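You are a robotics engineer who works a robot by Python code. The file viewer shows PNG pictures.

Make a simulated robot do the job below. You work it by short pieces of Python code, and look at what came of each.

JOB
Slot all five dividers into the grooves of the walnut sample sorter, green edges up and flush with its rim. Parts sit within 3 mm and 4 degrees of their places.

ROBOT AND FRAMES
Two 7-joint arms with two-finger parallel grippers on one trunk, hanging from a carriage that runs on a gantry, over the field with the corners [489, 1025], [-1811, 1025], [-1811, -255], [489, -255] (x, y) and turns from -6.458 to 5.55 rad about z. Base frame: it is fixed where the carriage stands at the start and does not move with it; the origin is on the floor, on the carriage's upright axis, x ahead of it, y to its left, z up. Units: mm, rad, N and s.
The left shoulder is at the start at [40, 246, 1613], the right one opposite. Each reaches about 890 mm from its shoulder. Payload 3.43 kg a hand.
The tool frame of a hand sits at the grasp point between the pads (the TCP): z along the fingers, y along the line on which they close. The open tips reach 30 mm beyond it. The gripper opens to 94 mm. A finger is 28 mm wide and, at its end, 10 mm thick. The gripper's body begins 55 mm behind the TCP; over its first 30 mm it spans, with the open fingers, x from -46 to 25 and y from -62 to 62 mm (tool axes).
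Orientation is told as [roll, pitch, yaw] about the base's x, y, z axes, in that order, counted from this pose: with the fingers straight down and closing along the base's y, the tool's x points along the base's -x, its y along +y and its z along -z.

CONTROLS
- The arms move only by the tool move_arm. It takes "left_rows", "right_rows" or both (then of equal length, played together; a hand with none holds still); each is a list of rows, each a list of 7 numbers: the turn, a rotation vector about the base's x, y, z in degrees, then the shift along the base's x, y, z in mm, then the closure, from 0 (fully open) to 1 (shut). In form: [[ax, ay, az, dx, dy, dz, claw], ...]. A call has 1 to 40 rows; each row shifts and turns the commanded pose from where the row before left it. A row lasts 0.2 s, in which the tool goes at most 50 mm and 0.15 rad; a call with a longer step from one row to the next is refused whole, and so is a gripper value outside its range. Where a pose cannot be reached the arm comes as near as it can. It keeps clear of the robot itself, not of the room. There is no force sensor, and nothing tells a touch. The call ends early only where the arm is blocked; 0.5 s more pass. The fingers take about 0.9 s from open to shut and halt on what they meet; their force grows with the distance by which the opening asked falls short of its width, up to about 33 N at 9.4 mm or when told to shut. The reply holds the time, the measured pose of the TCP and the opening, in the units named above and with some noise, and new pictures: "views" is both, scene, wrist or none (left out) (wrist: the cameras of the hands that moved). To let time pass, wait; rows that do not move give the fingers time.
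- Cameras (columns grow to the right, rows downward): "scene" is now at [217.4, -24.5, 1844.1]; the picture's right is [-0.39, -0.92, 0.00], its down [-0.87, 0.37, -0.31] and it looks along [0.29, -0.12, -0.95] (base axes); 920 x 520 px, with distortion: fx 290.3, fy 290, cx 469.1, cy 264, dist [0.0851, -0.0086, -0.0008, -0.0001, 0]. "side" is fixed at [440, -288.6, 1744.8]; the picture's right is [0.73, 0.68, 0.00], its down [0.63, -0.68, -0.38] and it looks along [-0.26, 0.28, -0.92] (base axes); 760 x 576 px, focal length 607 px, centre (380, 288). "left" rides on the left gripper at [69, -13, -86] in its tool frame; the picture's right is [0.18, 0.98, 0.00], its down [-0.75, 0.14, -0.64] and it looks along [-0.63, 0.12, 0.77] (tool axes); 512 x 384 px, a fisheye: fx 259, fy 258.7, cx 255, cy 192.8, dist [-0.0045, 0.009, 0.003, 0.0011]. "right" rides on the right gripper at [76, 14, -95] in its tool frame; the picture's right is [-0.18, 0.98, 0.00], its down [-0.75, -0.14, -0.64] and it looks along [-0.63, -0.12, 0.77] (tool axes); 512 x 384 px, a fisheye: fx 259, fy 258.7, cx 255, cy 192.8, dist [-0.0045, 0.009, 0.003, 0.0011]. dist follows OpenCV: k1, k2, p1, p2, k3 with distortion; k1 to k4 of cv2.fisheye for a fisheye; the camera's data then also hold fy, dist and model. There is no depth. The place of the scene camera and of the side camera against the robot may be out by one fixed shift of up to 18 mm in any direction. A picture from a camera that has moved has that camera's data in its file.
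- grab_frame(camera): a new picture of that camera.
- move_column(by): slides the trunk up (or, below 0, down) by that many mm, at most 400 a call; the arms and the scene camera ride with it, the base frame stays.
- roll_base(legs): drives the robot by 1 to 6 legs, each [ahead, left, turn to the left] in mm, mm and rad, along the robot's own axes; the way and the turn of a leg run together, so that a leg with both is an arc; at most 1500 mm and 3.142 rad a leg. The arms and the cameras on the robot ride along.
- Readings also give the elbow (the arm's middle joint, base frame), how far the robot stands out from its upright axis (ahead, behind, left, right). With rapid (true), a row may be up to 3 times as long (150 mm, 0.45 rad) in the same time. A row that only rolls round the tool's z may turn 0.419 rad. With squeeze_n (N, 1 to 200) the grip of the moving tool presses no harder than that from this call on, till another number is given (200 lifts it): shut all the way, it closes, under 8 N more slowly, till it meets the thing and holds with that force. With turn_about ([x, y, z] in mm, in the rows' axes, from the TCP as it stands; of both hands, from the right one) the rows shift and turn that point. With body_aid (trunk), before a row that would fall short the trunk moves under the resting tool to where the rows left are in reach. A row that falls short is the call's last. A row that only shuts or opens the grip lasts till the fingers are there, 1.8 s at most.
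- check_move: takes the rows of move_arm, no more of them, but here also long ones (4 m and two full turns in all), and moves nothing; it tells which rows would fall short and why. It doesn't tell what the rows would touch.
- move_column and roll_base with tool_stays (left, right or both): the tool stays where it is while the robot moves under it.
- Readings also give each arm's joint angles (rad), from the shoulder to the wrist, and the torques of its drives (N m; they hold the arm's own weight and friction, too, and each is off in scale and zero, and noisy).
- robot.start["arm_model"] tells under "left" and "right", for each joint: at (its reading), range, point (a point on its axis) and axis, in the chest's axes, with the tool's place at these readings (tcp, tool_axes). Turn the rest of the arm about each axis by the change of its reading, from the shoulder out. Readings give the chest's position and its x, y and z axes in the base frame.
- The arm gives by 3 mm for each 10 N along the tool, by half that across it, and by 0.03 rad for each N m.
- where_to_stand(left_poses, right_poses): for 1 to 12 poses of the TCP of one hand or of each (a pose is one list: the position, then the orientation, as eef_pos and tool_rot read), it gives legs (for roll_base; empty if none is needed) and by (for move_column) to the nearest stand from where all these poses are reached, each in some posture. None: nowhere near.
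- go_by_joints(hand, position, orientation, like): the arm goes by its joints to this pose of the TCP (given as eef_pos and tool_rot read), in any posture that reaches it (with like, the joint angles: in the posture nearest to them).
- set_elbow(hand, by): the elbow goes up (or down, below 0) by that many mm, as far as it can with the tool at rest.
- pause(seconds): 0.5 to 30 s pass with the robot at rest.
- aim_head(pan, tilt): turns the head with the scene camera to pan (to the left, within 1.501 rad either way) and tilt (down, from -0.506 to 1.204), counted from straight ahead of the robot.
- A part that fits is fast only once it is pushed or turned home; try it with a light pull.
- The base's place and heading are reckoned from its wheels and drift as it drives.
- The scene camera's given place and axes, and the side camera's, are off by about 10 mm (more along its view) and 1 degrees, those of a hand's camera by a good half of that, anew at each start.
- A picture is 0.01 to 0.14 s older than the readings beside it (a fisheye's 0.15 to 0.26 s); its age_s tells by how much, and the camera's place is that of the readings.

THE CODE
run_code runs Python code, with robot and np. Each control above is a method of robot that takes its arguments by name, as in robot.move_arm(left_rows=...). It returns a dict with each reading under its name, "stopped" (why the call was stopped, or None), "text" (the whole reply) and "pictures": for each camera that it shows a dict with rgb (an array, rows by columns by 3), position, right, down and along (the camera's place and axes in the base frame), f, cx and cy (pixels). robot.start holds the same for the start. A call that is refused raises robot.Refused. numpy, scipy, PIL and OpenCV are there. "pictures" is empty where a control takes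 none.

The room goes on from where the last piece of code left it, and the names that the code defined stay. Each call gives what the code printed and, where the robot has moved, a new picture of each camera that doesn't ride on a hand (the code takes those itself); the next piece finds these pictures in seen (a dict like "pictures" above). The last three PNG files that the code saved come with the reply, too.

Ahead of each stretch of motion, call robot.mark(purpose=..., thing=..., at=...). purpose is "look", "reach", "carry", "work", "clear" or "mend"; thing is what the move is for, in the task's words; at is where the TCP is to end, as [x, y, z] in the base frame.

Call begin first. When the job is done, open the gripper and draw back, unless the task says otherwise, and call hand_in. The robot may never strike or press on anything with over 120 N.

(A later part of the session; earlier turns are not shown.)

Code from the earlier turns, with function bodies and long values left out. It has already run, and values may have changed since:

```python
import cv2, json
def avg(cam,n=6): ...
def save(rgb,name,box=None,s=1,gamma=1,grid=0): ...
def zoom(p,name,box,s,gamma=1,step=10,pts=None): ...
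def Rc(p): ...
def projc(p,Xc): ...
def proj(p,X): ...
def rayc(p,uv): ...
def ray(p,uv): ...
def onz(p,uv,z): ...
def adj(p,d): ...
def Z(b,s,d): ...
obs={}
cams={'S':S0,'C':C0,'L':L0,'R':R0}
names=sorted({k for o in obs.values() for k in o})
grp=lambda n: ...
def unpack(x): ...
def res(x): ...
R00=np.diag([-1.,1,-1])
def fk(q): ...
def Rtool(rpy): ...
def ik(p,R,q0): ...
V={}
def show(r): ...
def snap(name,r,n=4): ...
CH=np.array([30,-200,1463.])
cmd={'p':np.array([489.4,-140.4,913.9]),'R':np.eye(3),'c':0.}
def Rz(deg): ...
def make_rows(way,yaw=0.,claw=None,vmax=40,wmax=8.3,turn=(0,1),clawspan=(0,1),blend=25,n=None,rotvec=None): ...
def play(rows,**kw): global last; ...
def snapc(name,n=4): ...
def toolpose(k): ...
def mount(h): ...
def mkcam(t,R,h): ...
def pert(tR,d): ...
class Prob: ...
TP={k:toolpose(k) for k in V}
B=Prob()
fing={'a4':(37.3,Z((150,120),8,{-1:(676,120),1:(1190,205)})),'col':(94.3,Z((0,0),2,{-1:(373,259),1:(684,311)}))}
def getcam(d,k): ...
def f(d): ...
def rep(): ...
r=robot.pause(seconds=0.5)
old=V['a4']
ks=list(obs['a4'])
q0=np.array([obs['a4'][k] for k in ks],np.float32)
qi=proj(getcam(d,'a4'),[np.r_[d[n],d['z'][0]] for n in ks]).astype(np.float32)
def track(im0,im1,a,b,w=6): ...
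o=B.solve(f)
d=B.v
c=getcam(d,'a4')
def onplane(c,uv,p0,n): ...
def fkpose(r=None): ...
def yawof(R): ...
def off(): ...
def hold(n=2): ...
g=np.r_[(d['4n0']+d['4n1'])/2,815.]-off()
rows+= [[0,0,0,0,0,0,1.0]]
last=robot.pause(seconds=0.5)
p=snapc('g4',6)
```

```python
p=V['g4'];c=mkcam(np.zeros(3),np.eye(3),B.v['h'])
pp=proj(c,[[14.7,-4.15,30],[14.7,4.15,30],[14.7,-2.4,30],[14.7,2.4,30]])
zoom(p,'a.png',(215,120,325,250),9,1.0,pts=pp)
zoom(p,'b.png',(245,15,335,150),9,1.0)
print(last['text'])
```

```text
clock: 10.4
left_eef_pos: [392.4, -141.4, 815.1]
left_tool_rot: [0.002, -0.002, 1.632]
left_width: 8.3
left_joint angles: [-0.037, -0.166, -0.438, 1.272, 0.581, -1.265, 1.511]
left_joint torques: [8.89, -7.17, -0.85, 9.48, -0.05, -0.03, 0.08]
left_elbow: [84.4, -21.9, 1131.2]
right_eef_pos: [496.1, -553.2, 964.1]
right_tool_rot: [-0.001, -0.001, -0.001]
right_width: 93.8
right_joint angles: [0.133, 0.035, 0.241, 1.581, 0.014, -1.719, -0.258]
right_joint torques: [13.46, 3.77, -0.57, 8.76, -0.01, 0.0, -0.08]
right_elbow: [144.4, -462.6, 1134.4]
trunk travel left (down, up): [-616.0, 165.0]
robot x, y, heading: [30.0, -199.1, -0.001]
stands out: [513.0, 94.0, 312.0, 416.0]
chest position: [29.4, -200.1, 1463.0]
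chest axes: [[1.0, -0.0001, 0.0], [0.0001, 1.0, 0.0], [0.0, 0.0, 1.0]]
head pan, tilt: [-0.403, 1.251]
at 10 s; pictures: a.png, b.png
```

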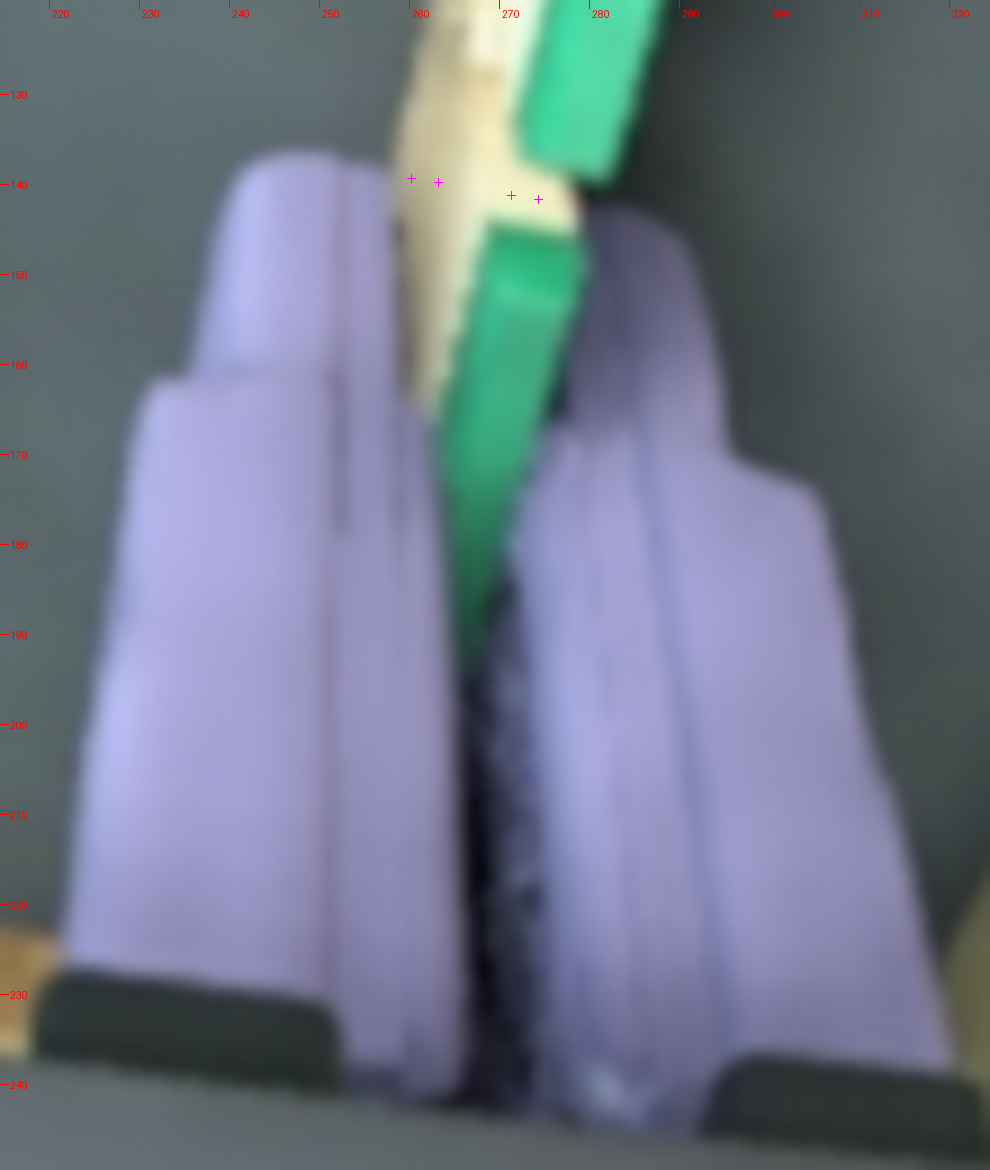

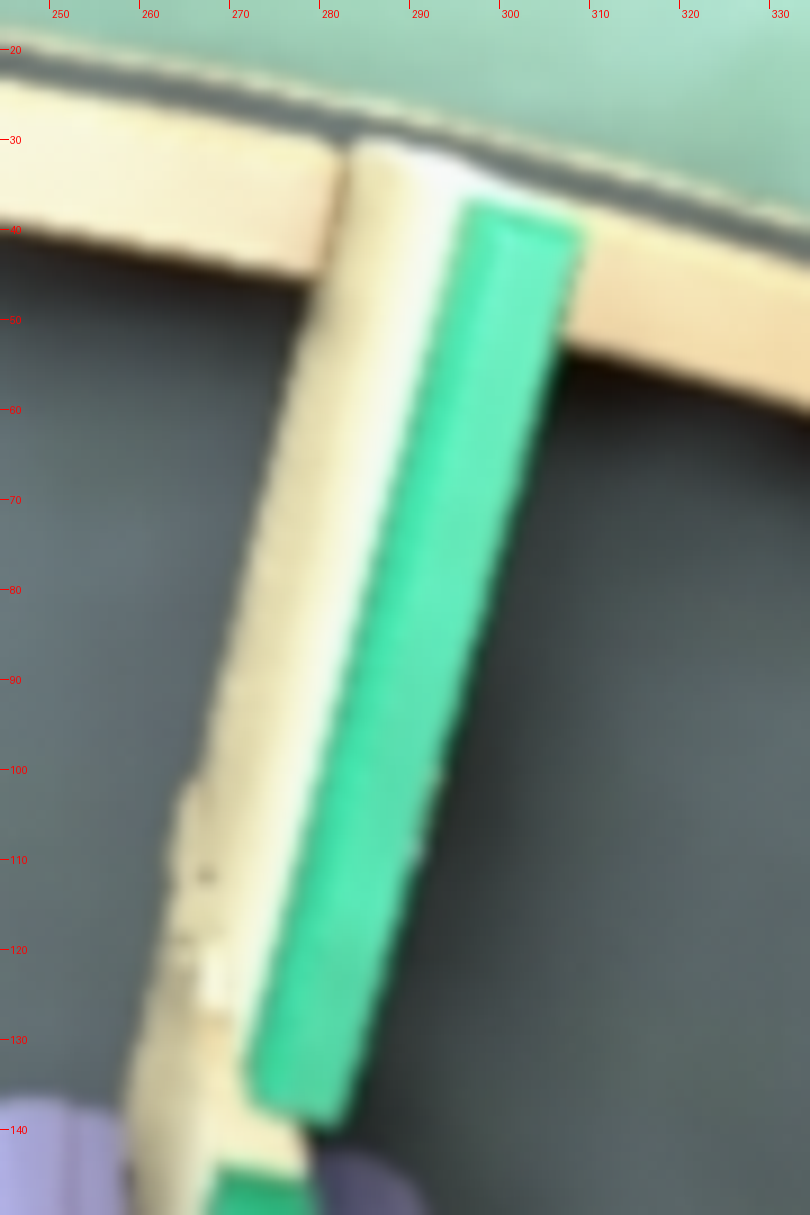

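```python
def settle():
    global last
    last=robot.pause(seconds=0.5)
p0=cmd['p'].copy()
rows=make_rows([p0+[0,0,78],[338,35,895]],-35,vmax=36,turn=(.42,1),blend=22)
print(len(rows),robot.check_move(left_rows=rows)['text'])
robot.mark(purpose='carry',thing='short divider with both notches up',at=[287,221,815])
play(rows);settle();p=snapc('m4',6);save(p['rgb'],'a.png',None,2.5,0.8)
```

```text
9 every row is in reach
{'stopped': None, 'clock': 12.6, 'left_eef_pos': [336.5, 35.3, 894.1], 'left_tool_rot': [-0.001, 0.002, 1.016], 'left_width': 8.3, 'left_joint angles': [-0.354, 0.017, -0.112, 1.871, 0.349, -1.513, 0.78], 'left_joint torques': [4.51, -0.24, 0.25, 10.01, -0.04, -0.05, 0.14], 'chest position': [29.4, -200.1, 1463.0]}
cmd [338.  35. 895.] [ 0.    0.   58.55] fk [336.75  34.06 893.56] [-0.11  0.14 58.3 ] read [-0.06  0.11 58.21]
at 13 s; pictures: scene, side, a.png
```

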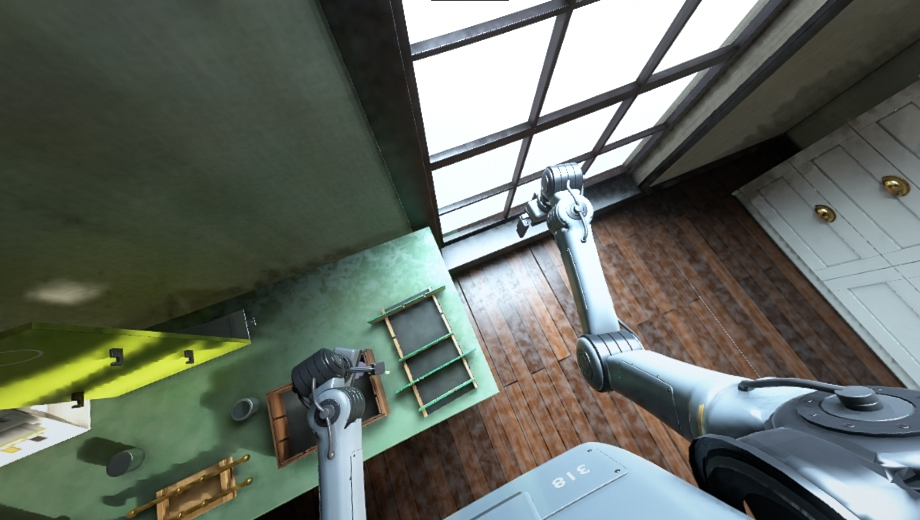

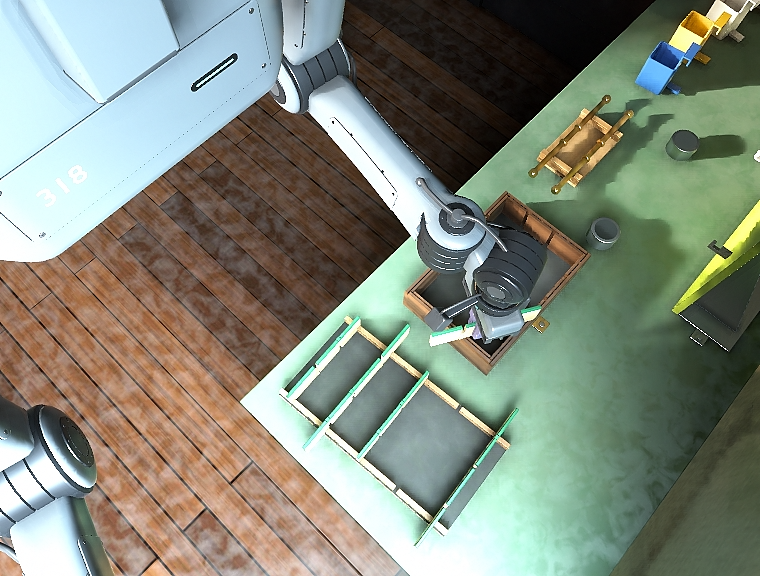

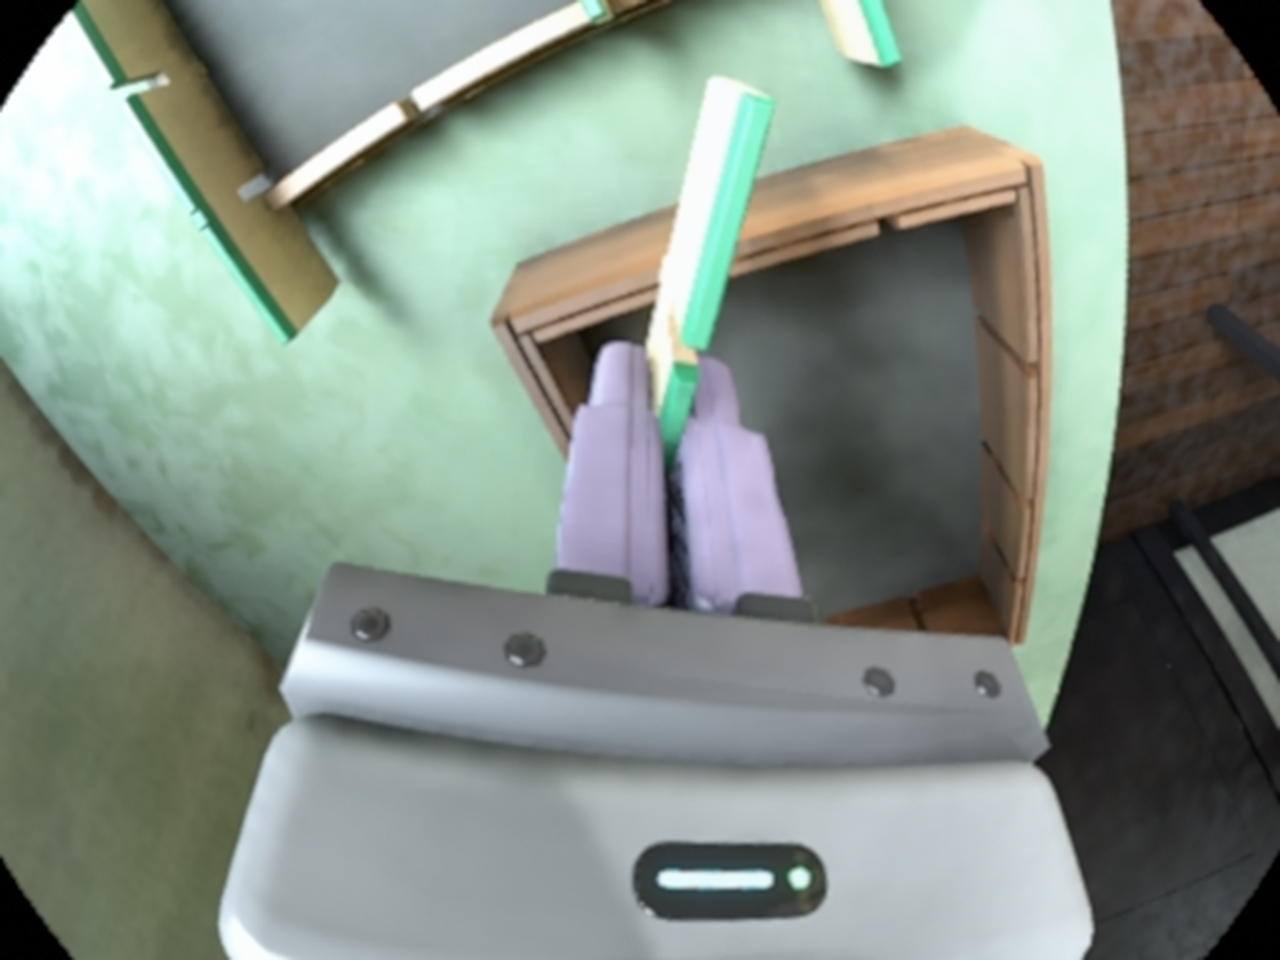

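```python
S_m4=avg('side',4)
rows=make_rows([[288,222,877]],-58.55,vmax=40)
print(len(rows),robot.check_move(left_rows=rows)['text'])
play(rows);settle();show(last);p=snapc('h4',6);save(p['rgb'],'a.png',None,2.5,0.8)
S_h4=avg('side',6);zoom(S_h4,'b.png',(420,160,620,360),6,0.8)
```

```text
9 every row is in reach
{'stopped': None, 'clock': 15.3, 'left_eef_pos': [288.6, 221.7, 875.6], 'left_tool_rot': [-0.001, -0.002, 0.004], 'left_width': 8.3, 'left_joint angles': [-0.251, -0.175, 0.716, 1.784, -0.394, -1.473, -0.337], 'left_joint torques': [2.99, 3.63, 1.06, 10.07, -0.01, 0.05, 0.17], 'chest position': [29.5, -200.1, 1463.0]}
cmd [288. 222. 877.] [ 0.  0. -0.] fk [288.9  221.49 876.51] [-0.05 -0.09  0.19] read [-0.06 -0.11  0.23]
{'stopped': None, 'clock': 15.8, 'left_eef_pos': [288.4, 221.6, 875.5], 'left_tool_rot': [0.0, -0.002, 0.005], 'left_width': 8.3, 'left_joint angles': [-0.251, -0.175, 0.716, 1.784, -0.393, -1.473, -0.335], 'left_joint torques': [3.89, 3.12, 0.66, 9.95, -0.07, -0.06, 0.11], 'chest position': [29.4, -200.1, 1463.0]}
at 16 s; pictures: scene, side, a.png, b.png
```

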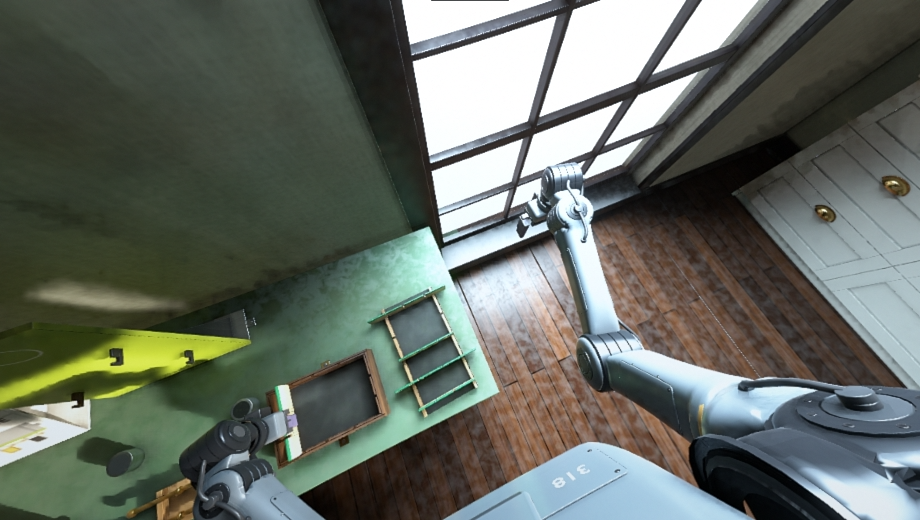

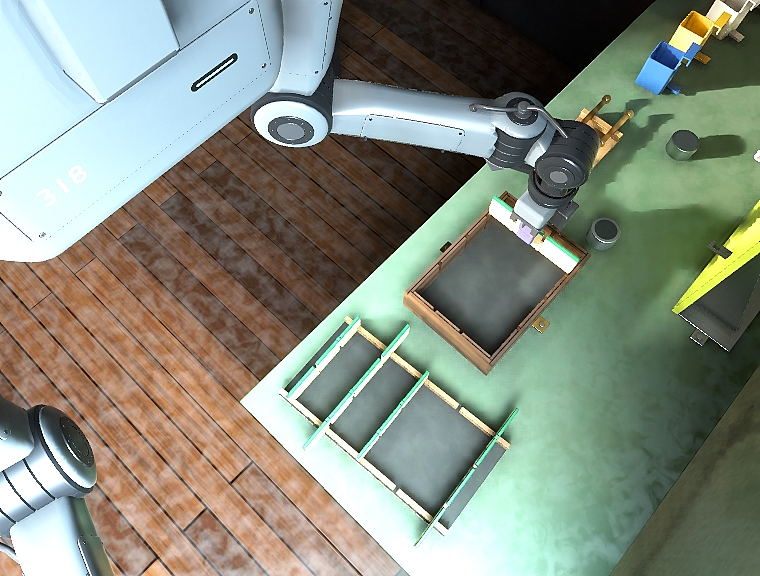

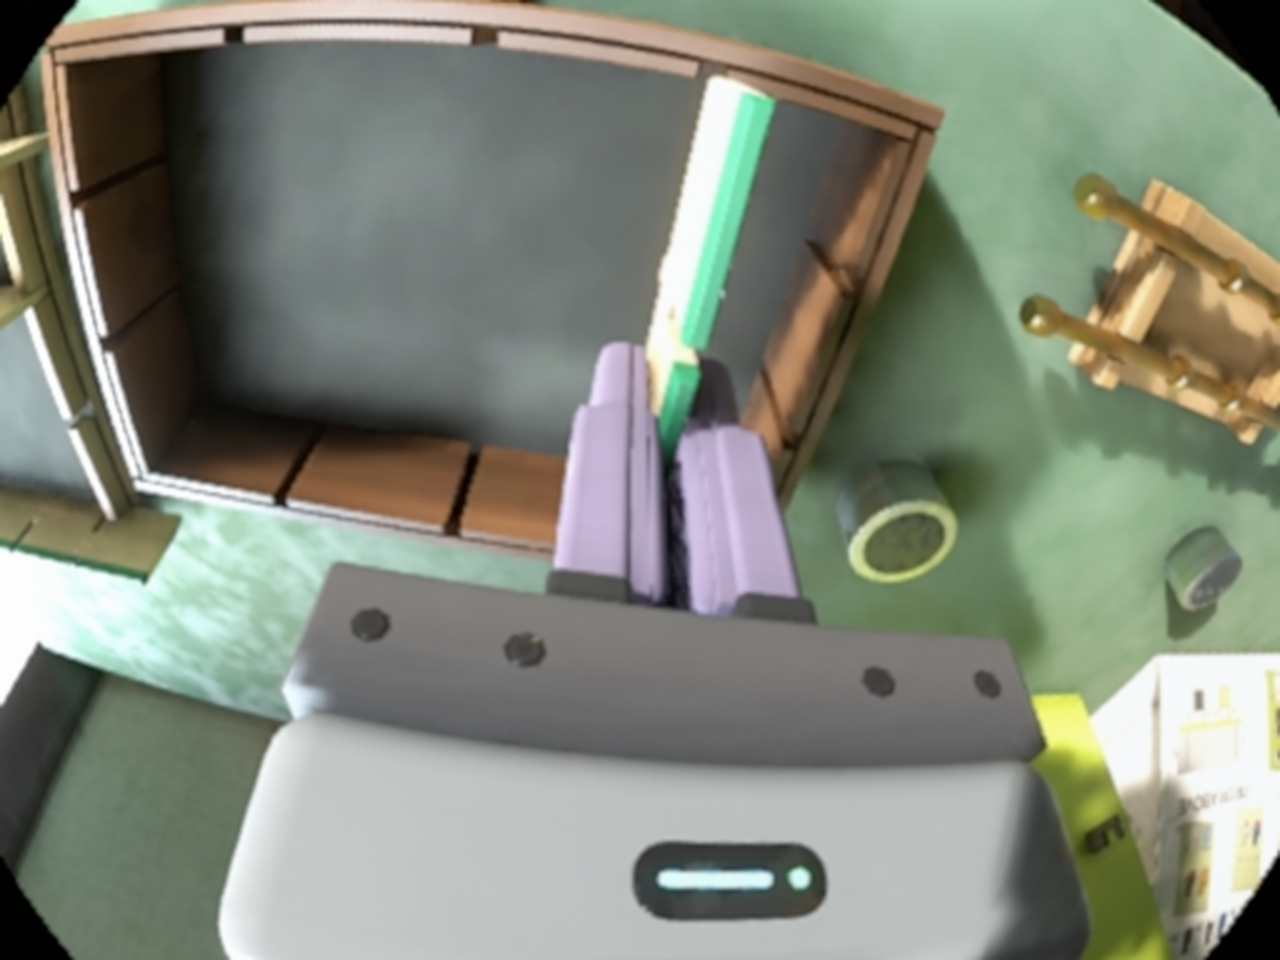

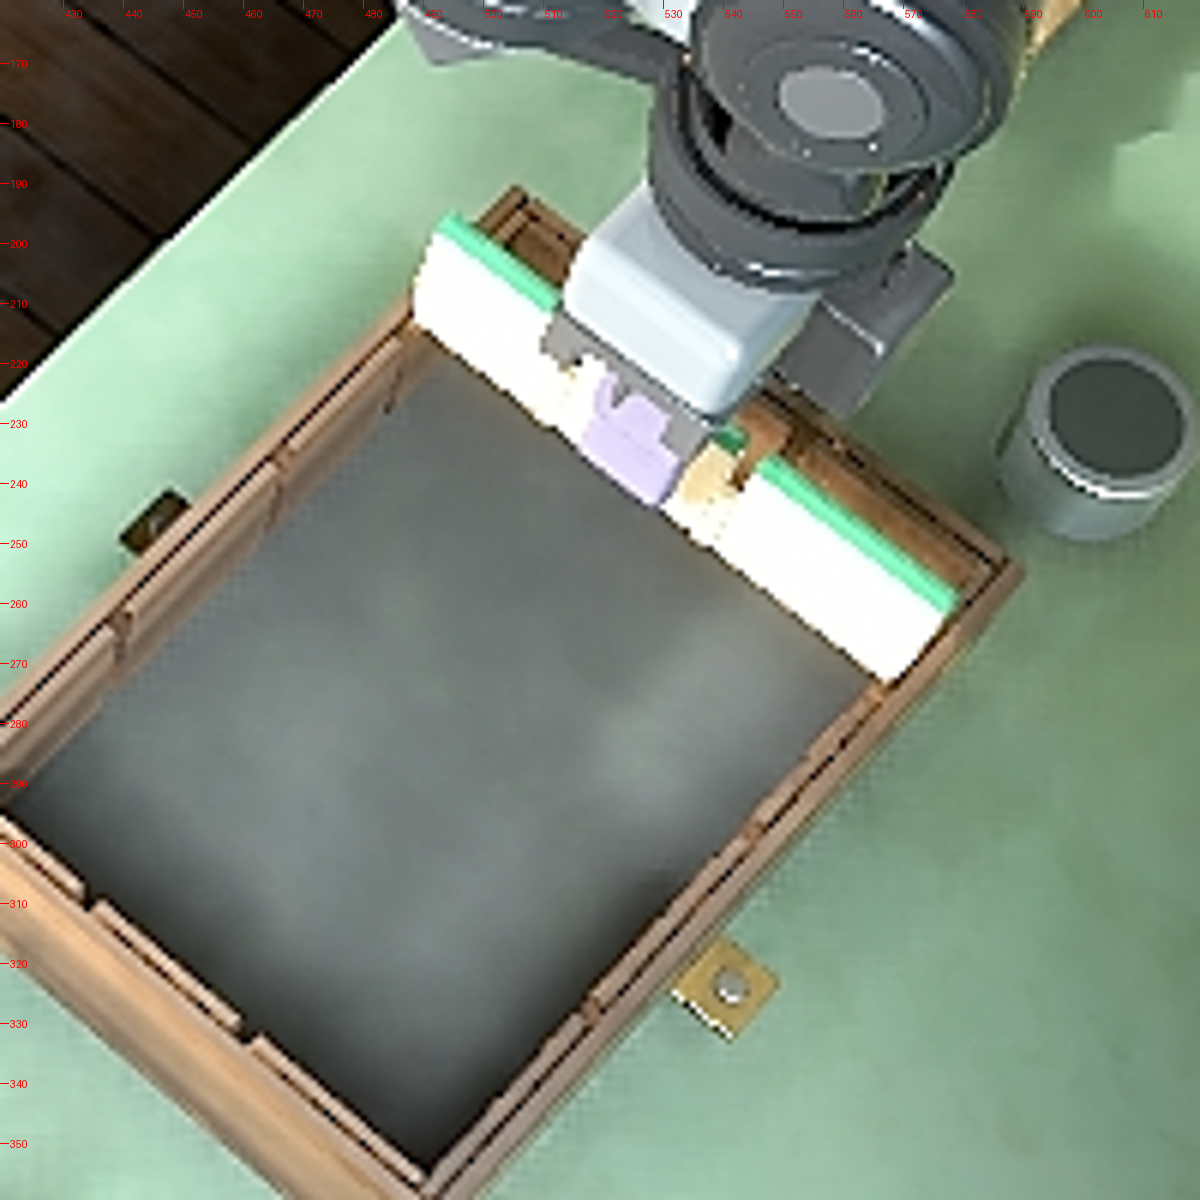

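```python
p=V['h4']
zoom(p,'a.png',(150,0,390,70),6,0.8)
zoom(p,'b.png',(0,0,130,220),6,0.7)
zoom(p,'c.png',(90,155,240,235),9,0.7)
```

```text
at 16 s; pictures: a.png, b.png, c.png
```

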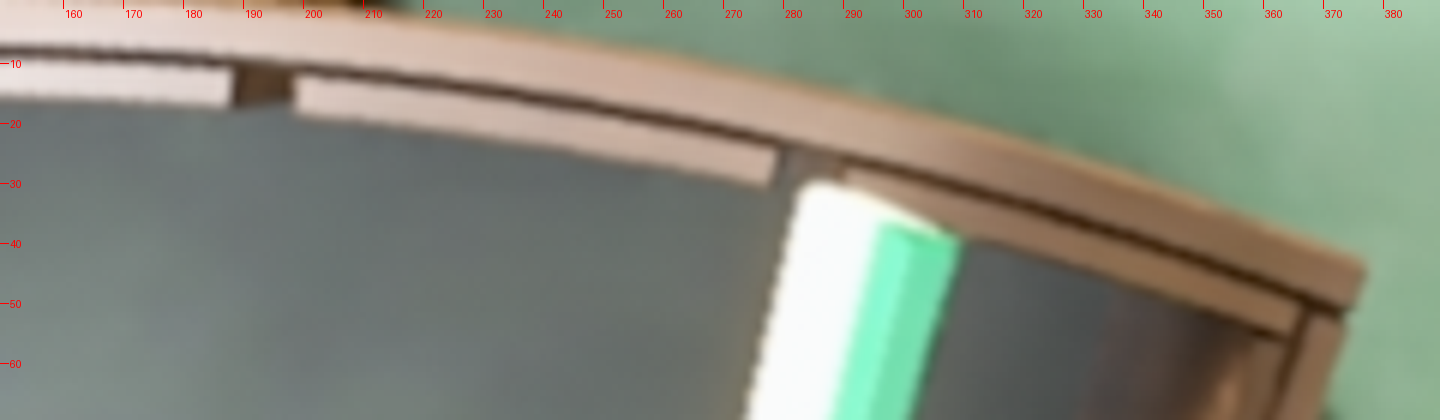

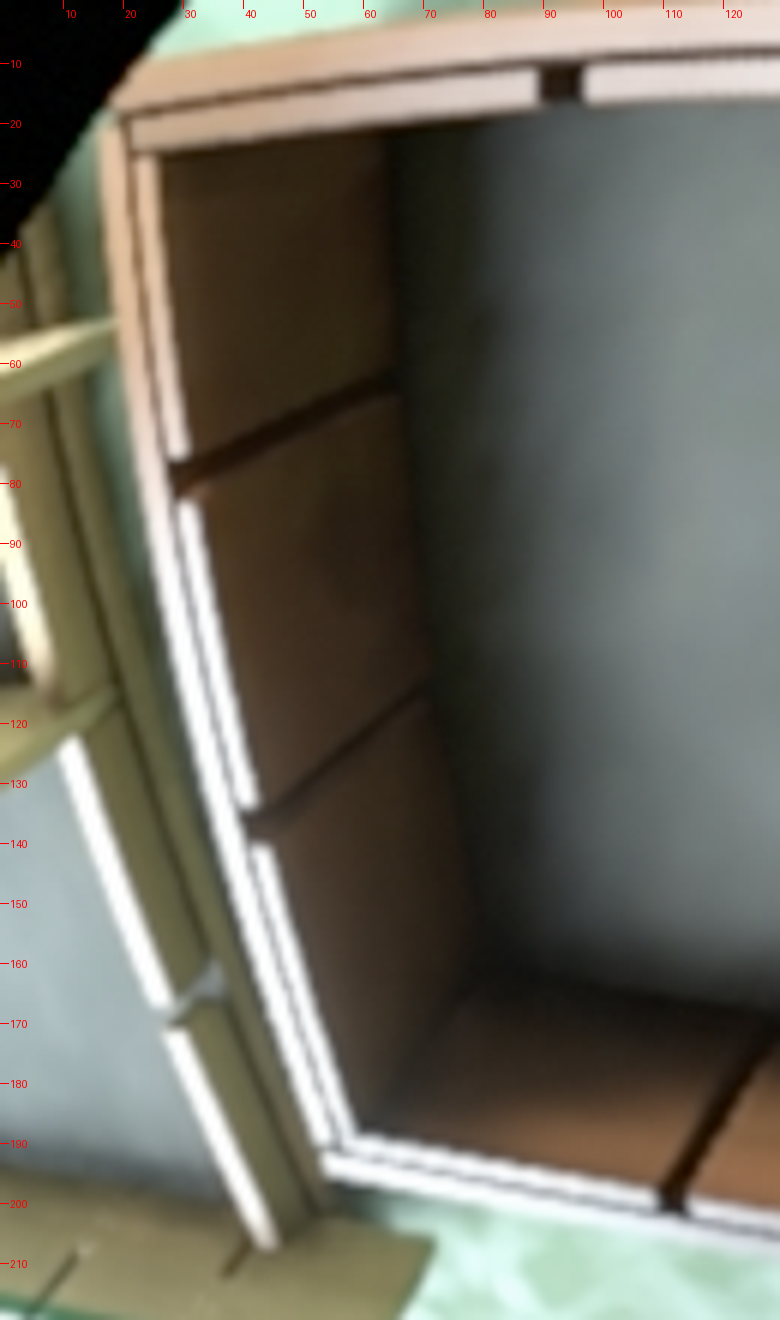

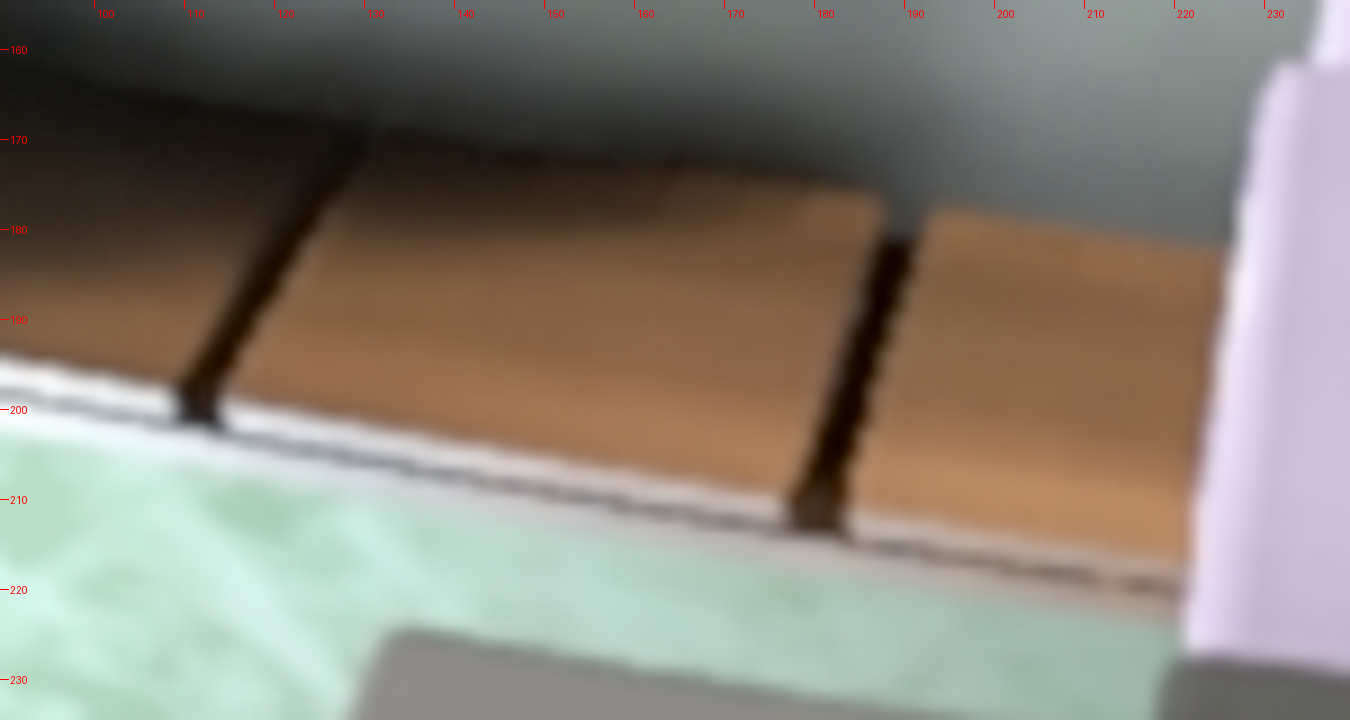

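```python
p=V['m4']
zoom(p,'a.png',(285,40,430,160),9,0.8)
zoom(p,'b.png',(320,130,430,270),9,0.7)
zoom(V['h4'],'c.png',(255,15,385,205),7,0.8)
```

```text
at 16 s; pictures: a.png, b.png, c.png
```

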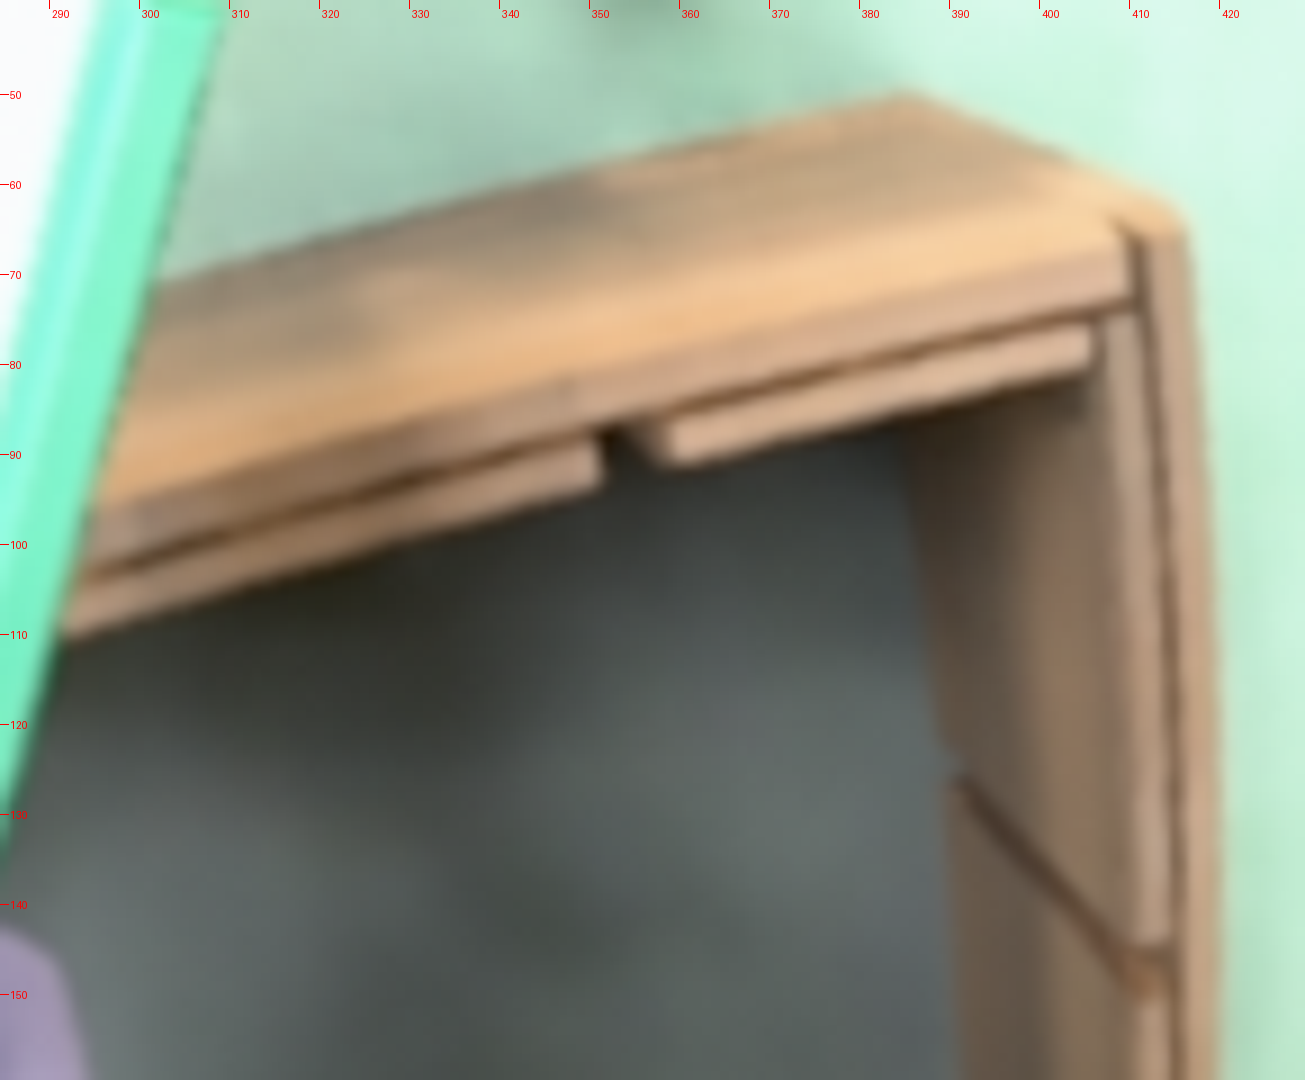

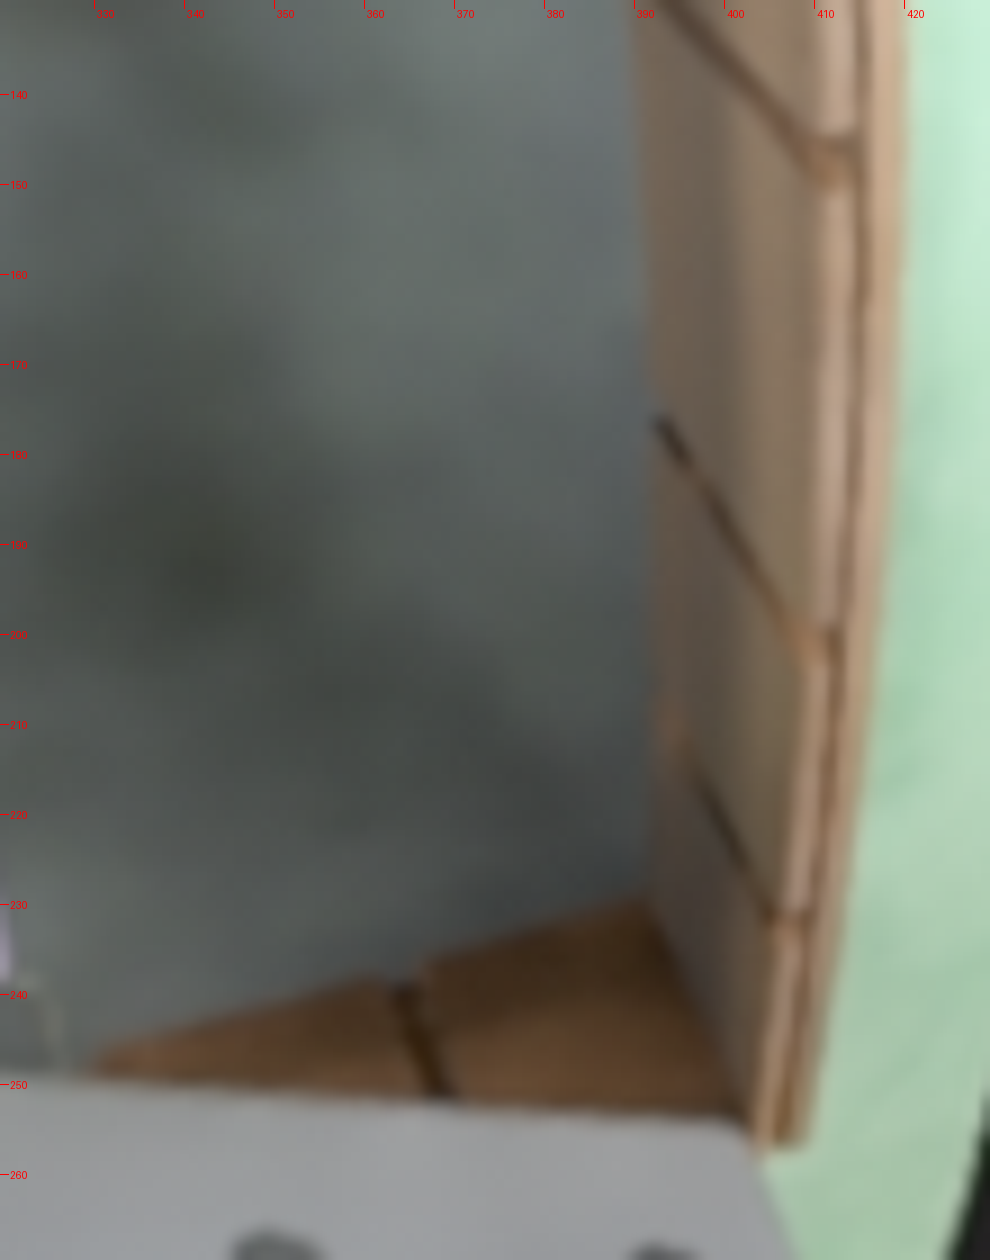

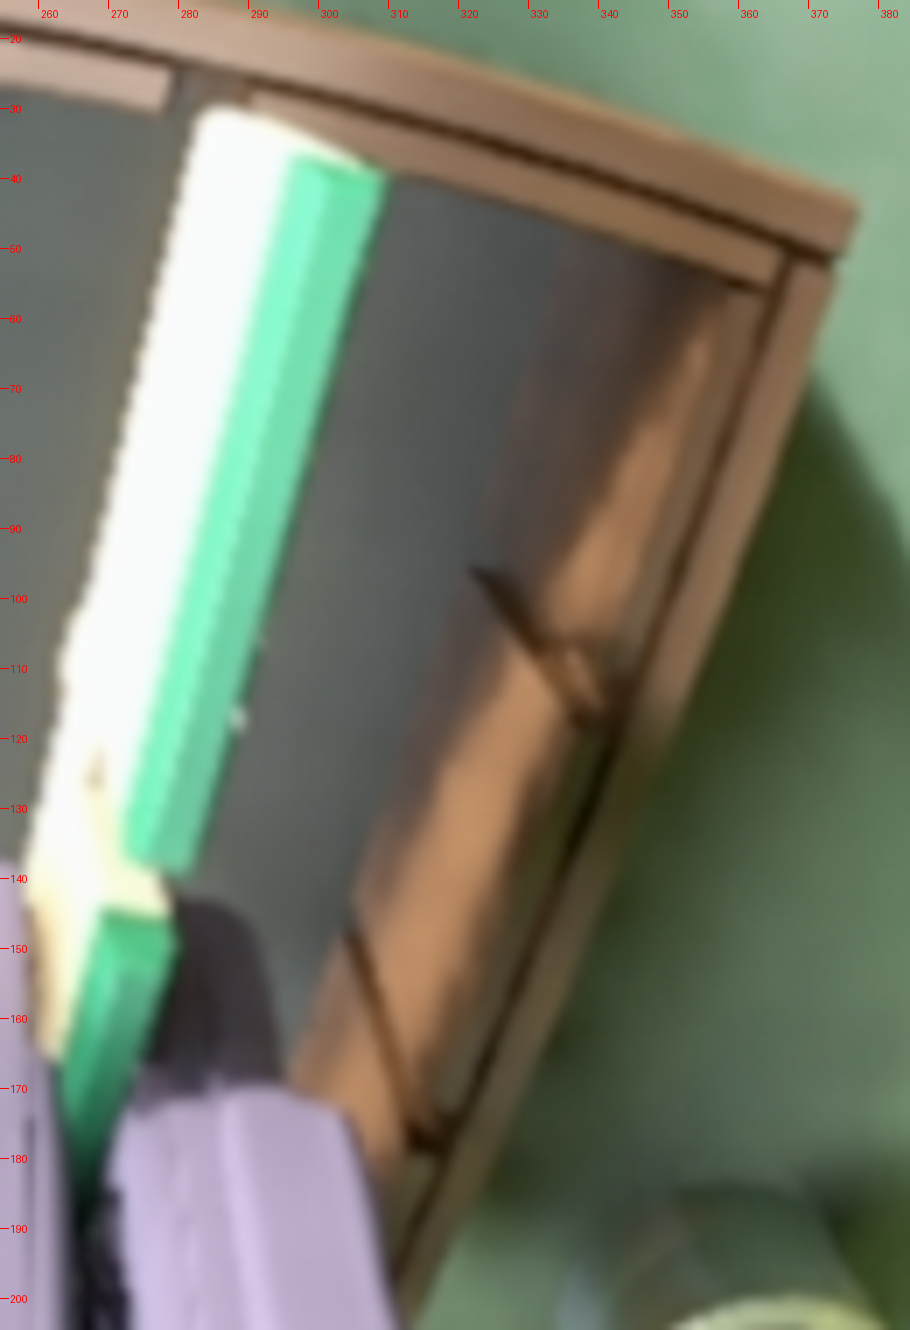

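```python
from scipy.ndimage import map_coordinates, gaussian_filter1d
for k in('g4','m4','h4'): TP[k]=toolpose(k);B.add('v'+k,np.zeros(6),[.4]*3+[.0008]*3)
# box: pose (x,y,z,yaw), shape
B.add('bp',[294.5,150,814,0]);B.add('bs',[84.5,125.,4.0,6.5],[3,3,.3,1.]);B.add('gx',[-34.5,20.5]);B.add('gy',[71,15,-54.5])
def bx(d,L):
    L=np.atleast_2d(np.array(L,float));return L@Rz(d['bp'][3]).T+d['bp'][:3]
def boxpt(d,n):
    ax,ay,t,w=d['bs']
    if n[0]=='s': return bx(d,[(-ax if n[1]=='N' else ax),(-ay if n[2]=='M' else ay),0])[0]
    i=int(n[2])
    return bx(d,{'N':lambda:[-ax+t/2,d['gy'][i],0],'F':lambda:[ax-t/2,d['gy'][i],0],'M':lambda:[d['gx'][i],-ay+t/2,0],'P':lambda:[d['gx'][i],ay-t/2,0]}[n[1]]())[0]
obs['h4']={**Z((150,0),6,{'gN1':(265,90),'gN0':(810,172),'sNP':(1305,300)}),**Z((0,0),6,{'gN2':(561,87),'gM0':(185,480),'gM1':(254,827),'sNM':(124,117),'sFM':(338,1152)}),**Z((90,155),9,{'gF2':(198,408),'gF1':(818,515)}),**Z((255,15),7,{'gP0':(600,718),'gP1':(425,1135)})}
obs['m4']={**Z((285,40),9,{'gM0':(632,448),'sNM':(1139,303),'gN2':(1152,975)}),**Z((320,130),9,{'gN1':(818,647),'gN0':(788,915)}),**Z((0,0),2.5,{'sFM':(519,333),'5a':(285,341),'5n0':(199,220),'5n1':(118,94),'2a':(891,64)})}
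obs['g4']=Z((0,0),2.5,{'5n2':(313,212),'5n1':(340,507),'3b':(1093,222),'3n1':(998,430),'3n0':(892,598),'2n2':(1246,367),'2n1':(1138,527),'1n0':(1164,640),'1a':(1095,713)})
for k in obs:
    for n in list(obs[k]):
        if n[0]=='c' or (k in('start','roll') and n=='gP1'): del obs[k][n]
for n in list(B.v):
    if n in names and n[0] in 'cg': del B.v[n]
def P3(d,n): return np.r_[d[n],d['z'][grp(n)]] if (n[0].isdigit() or n=='screw') else boxpt(d,n)
B.pri['z']=(np.array([813,813,758.]),np.array([30,30,30.]))
EDG={}
def getcam(d,k): return mkcam(*pert(TP[k],d['v'+k]),d['h']) if k in V else adj(cams[k],d['v'+k])
def fpts(d):
    r=[]
    for k in obs:
        ks=list(obs[k])
        if ks: r.append(((proj(getcam(d,k),[P3(d,n) for n in ks])-np.array([obs[k][n] for n in ks]))/.5).ravel())
    c=mkcam(np.zeros(3),np.eye(3),d['h'])
    for k,(w,o) in fing.items():
        for sg in o: r.append((proj(c,d['tip']+[0,sg*(w/2+d['tw'][0]),0])[0]-o[sg])/.7)
    return np.concatenate(r)
B.add('tw',[0.],[1.])
B.v.pop('K',None);B.pri.pop('K',None)
o=B.solve(fpts);print(o.cost)
def rep(keys=None):
    d=B.v
    for k in keys or ['z','h','tip','tw','bp','bs','gx','gy']+['v'+k for k in V]:
        m=np.array([1,1,1,57.3,57.3,57.3]) if len(d[k])==6 else 1
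        print(k,d[k]*m,'+-',B.sd[k]*m if k in B.sd else '')
rep();d=B.v
for k in obs:
    ks=list(obs[k]);e=proj(getcam(d,k),[P3(d,n) for n in ks])-np.array([obs[k][n] for n in ks])
    print(k,np.sqrt(np.mean(e**2)).round(2),{n:e[i].round(1).tolist() for i,n in enumerate(ks) if np.abs(e[i]).max()>.8})
def rect(p,c,d,x0,x1,y0,y1,z=0,s=4):
    xs=np.arange(x0,x1,1/s);ys=np.arange(y0,y1,1/s);X,Y=np.meshgrid(xs,ys,indexing='ij')
    uv=proj(c,bx(d,np.c_[X.ravel(),Y.ravel(),np.full(X.size,z)]))
    return np.stack([map_coordinates(p['rgb'][...,i],[uv[:,1],uv[:,0]],order=3).reshape(X.shape) for i in range(3)],-1)
save(rect(V['h4'],getcam(d,'h4'),d,-100,100,-140,140,s=5),'a.png',gamma=.8)
save(rect(V['m4'],getcam(d,'m4'),d,-100,100,-140,140,s=5),'b.png',gamma=.8)
```

```text
74.58877157689635
z [815.29 813.   760.49] +- [ 1.67 30.    3.36]
h [ 15.1   -7.15 -18.08   0.02   0.04  -0.14] +- [0.53 0.38 1.6  0.11 0.09 0.08]
tip [14.45 -0.04 30.08] +- [0.7  0.18 0.99]
tw [0.69] +- [0.36]
bp [293.91 149.46 815.31  -0.13] +- [0.44 0.44 1.67 0.11]
bs [ 84.76 124.97   4.28   6.5 ] +- [0.23 0.31 0.25 1.  ]
gx [-34.42  20.66] +- [0.33 0.4 ]
gy [ 70.46  15.21 -54.78] +- [0.35 0.3  0.34]
vstart [ 0.54 -0.87 -0.05  0.    0.    0.01] +- [0.5  0.54 0.36 0.04 0.04 0.1 ]
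vroll [ 0.02  1.28 -0.02  0.01 -0.    0.01] +- [0.39 0.49 0.38 0.04 0.04 0.04]
vcol [-0.11 -0.34 -0.2  -0.    0.    0.  ] +- [0.33 0.34 0.66 0.04 0.04 0.04]
va4 [ 0.05  0.25 -0.2   0.   -0.02  0.02] +- [0.29 0.28 0.3  0.04 0.04 0.04]
vg4 [ 0.08 -0.08  0.27 -0.01  0.01 -0.  ] +- [0.29 0.29 0.3  0.05 0.04 0.04]
vm4 [-0.09 -0.18  0.1   0.    0.01 -0.01] +- [0.29 0.31 0.3  0.04 0.04 0.04]
vh4 [ 0.04  0.17 -0.09  0.   -0.01 -0.02] +- [0.37 0.38 0.36 0.04 0.05 0.04]
S 0.4 {'2a': [0.9, 0.3], 'gP0': [1.5, -0.4]}
C 0.37 {'3b': [0.3, -0.8], '2a': [-0.8, 0.0], '2b': [0.0, -0.8]}
R 0.26 {}
start 0.2 {}
a4 0.44 {'2n2': [-0.2, -1.0], '2n1': [0.1, -1.0], '1a': [-0.5, -0.8]}
roll 0.34 {}
col 0.21 {}
h4 0.53 {'gN2': [0.3, -1.0], 'gM0': [-1.0, 0.1], 'gP0': [-0.3, -1.3]}
m4 0.57 {'gN0': [0.3, 1.3], 'sFM': [-0.5, 1.1], '5a': [0.9, -0.0], '5n1': [-0.3, -1.2]}
g4 0.45 {'1a': [-0.3, -1.2]}
at 16 s; pictures: a.png, b.png
```

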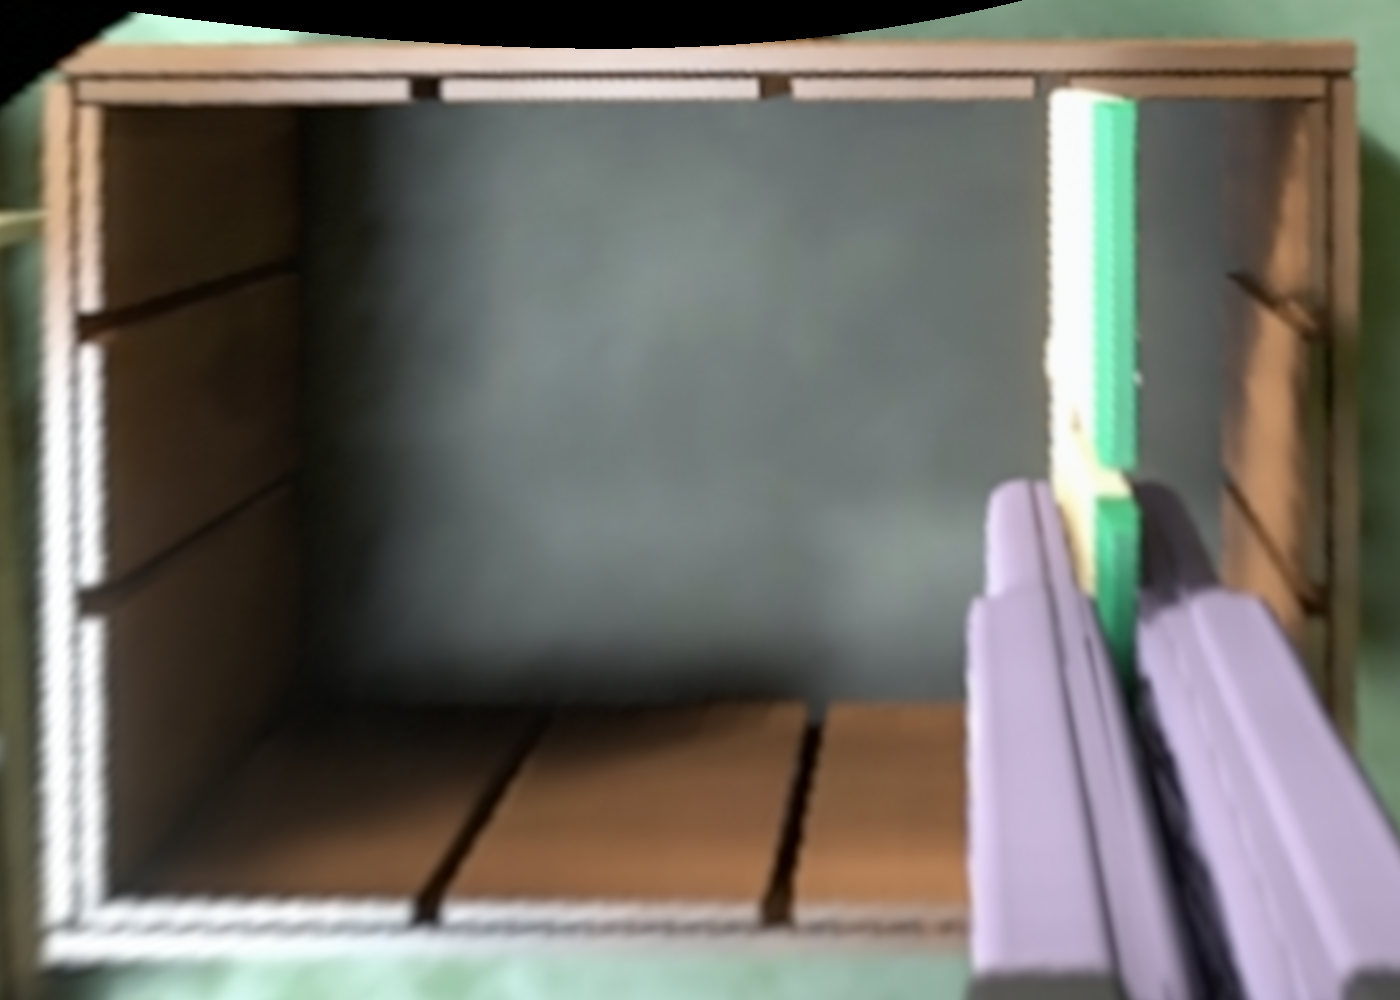

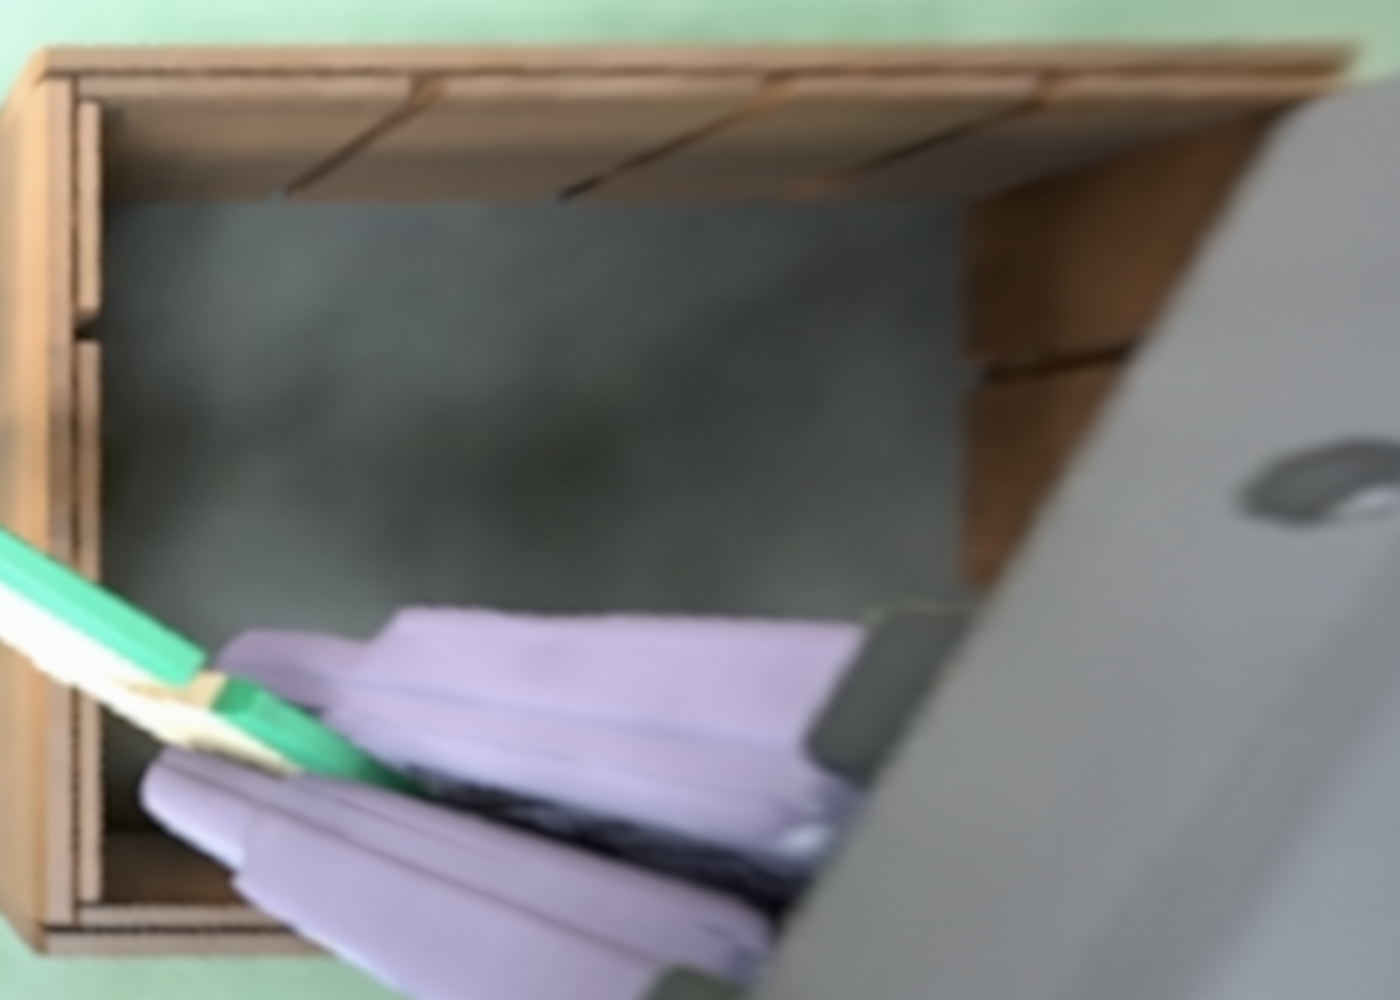

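```python
from matplotlib.path import Path as MPath
```

```text
Traceback (most recent call last):
  File "code25", line 2, in <module>
    from matplotlib.path import Path as MPath
ModuleNotFoundError: No module named 'matplotlib'
at 16 s; pictures: none, as the robot has not moved
```

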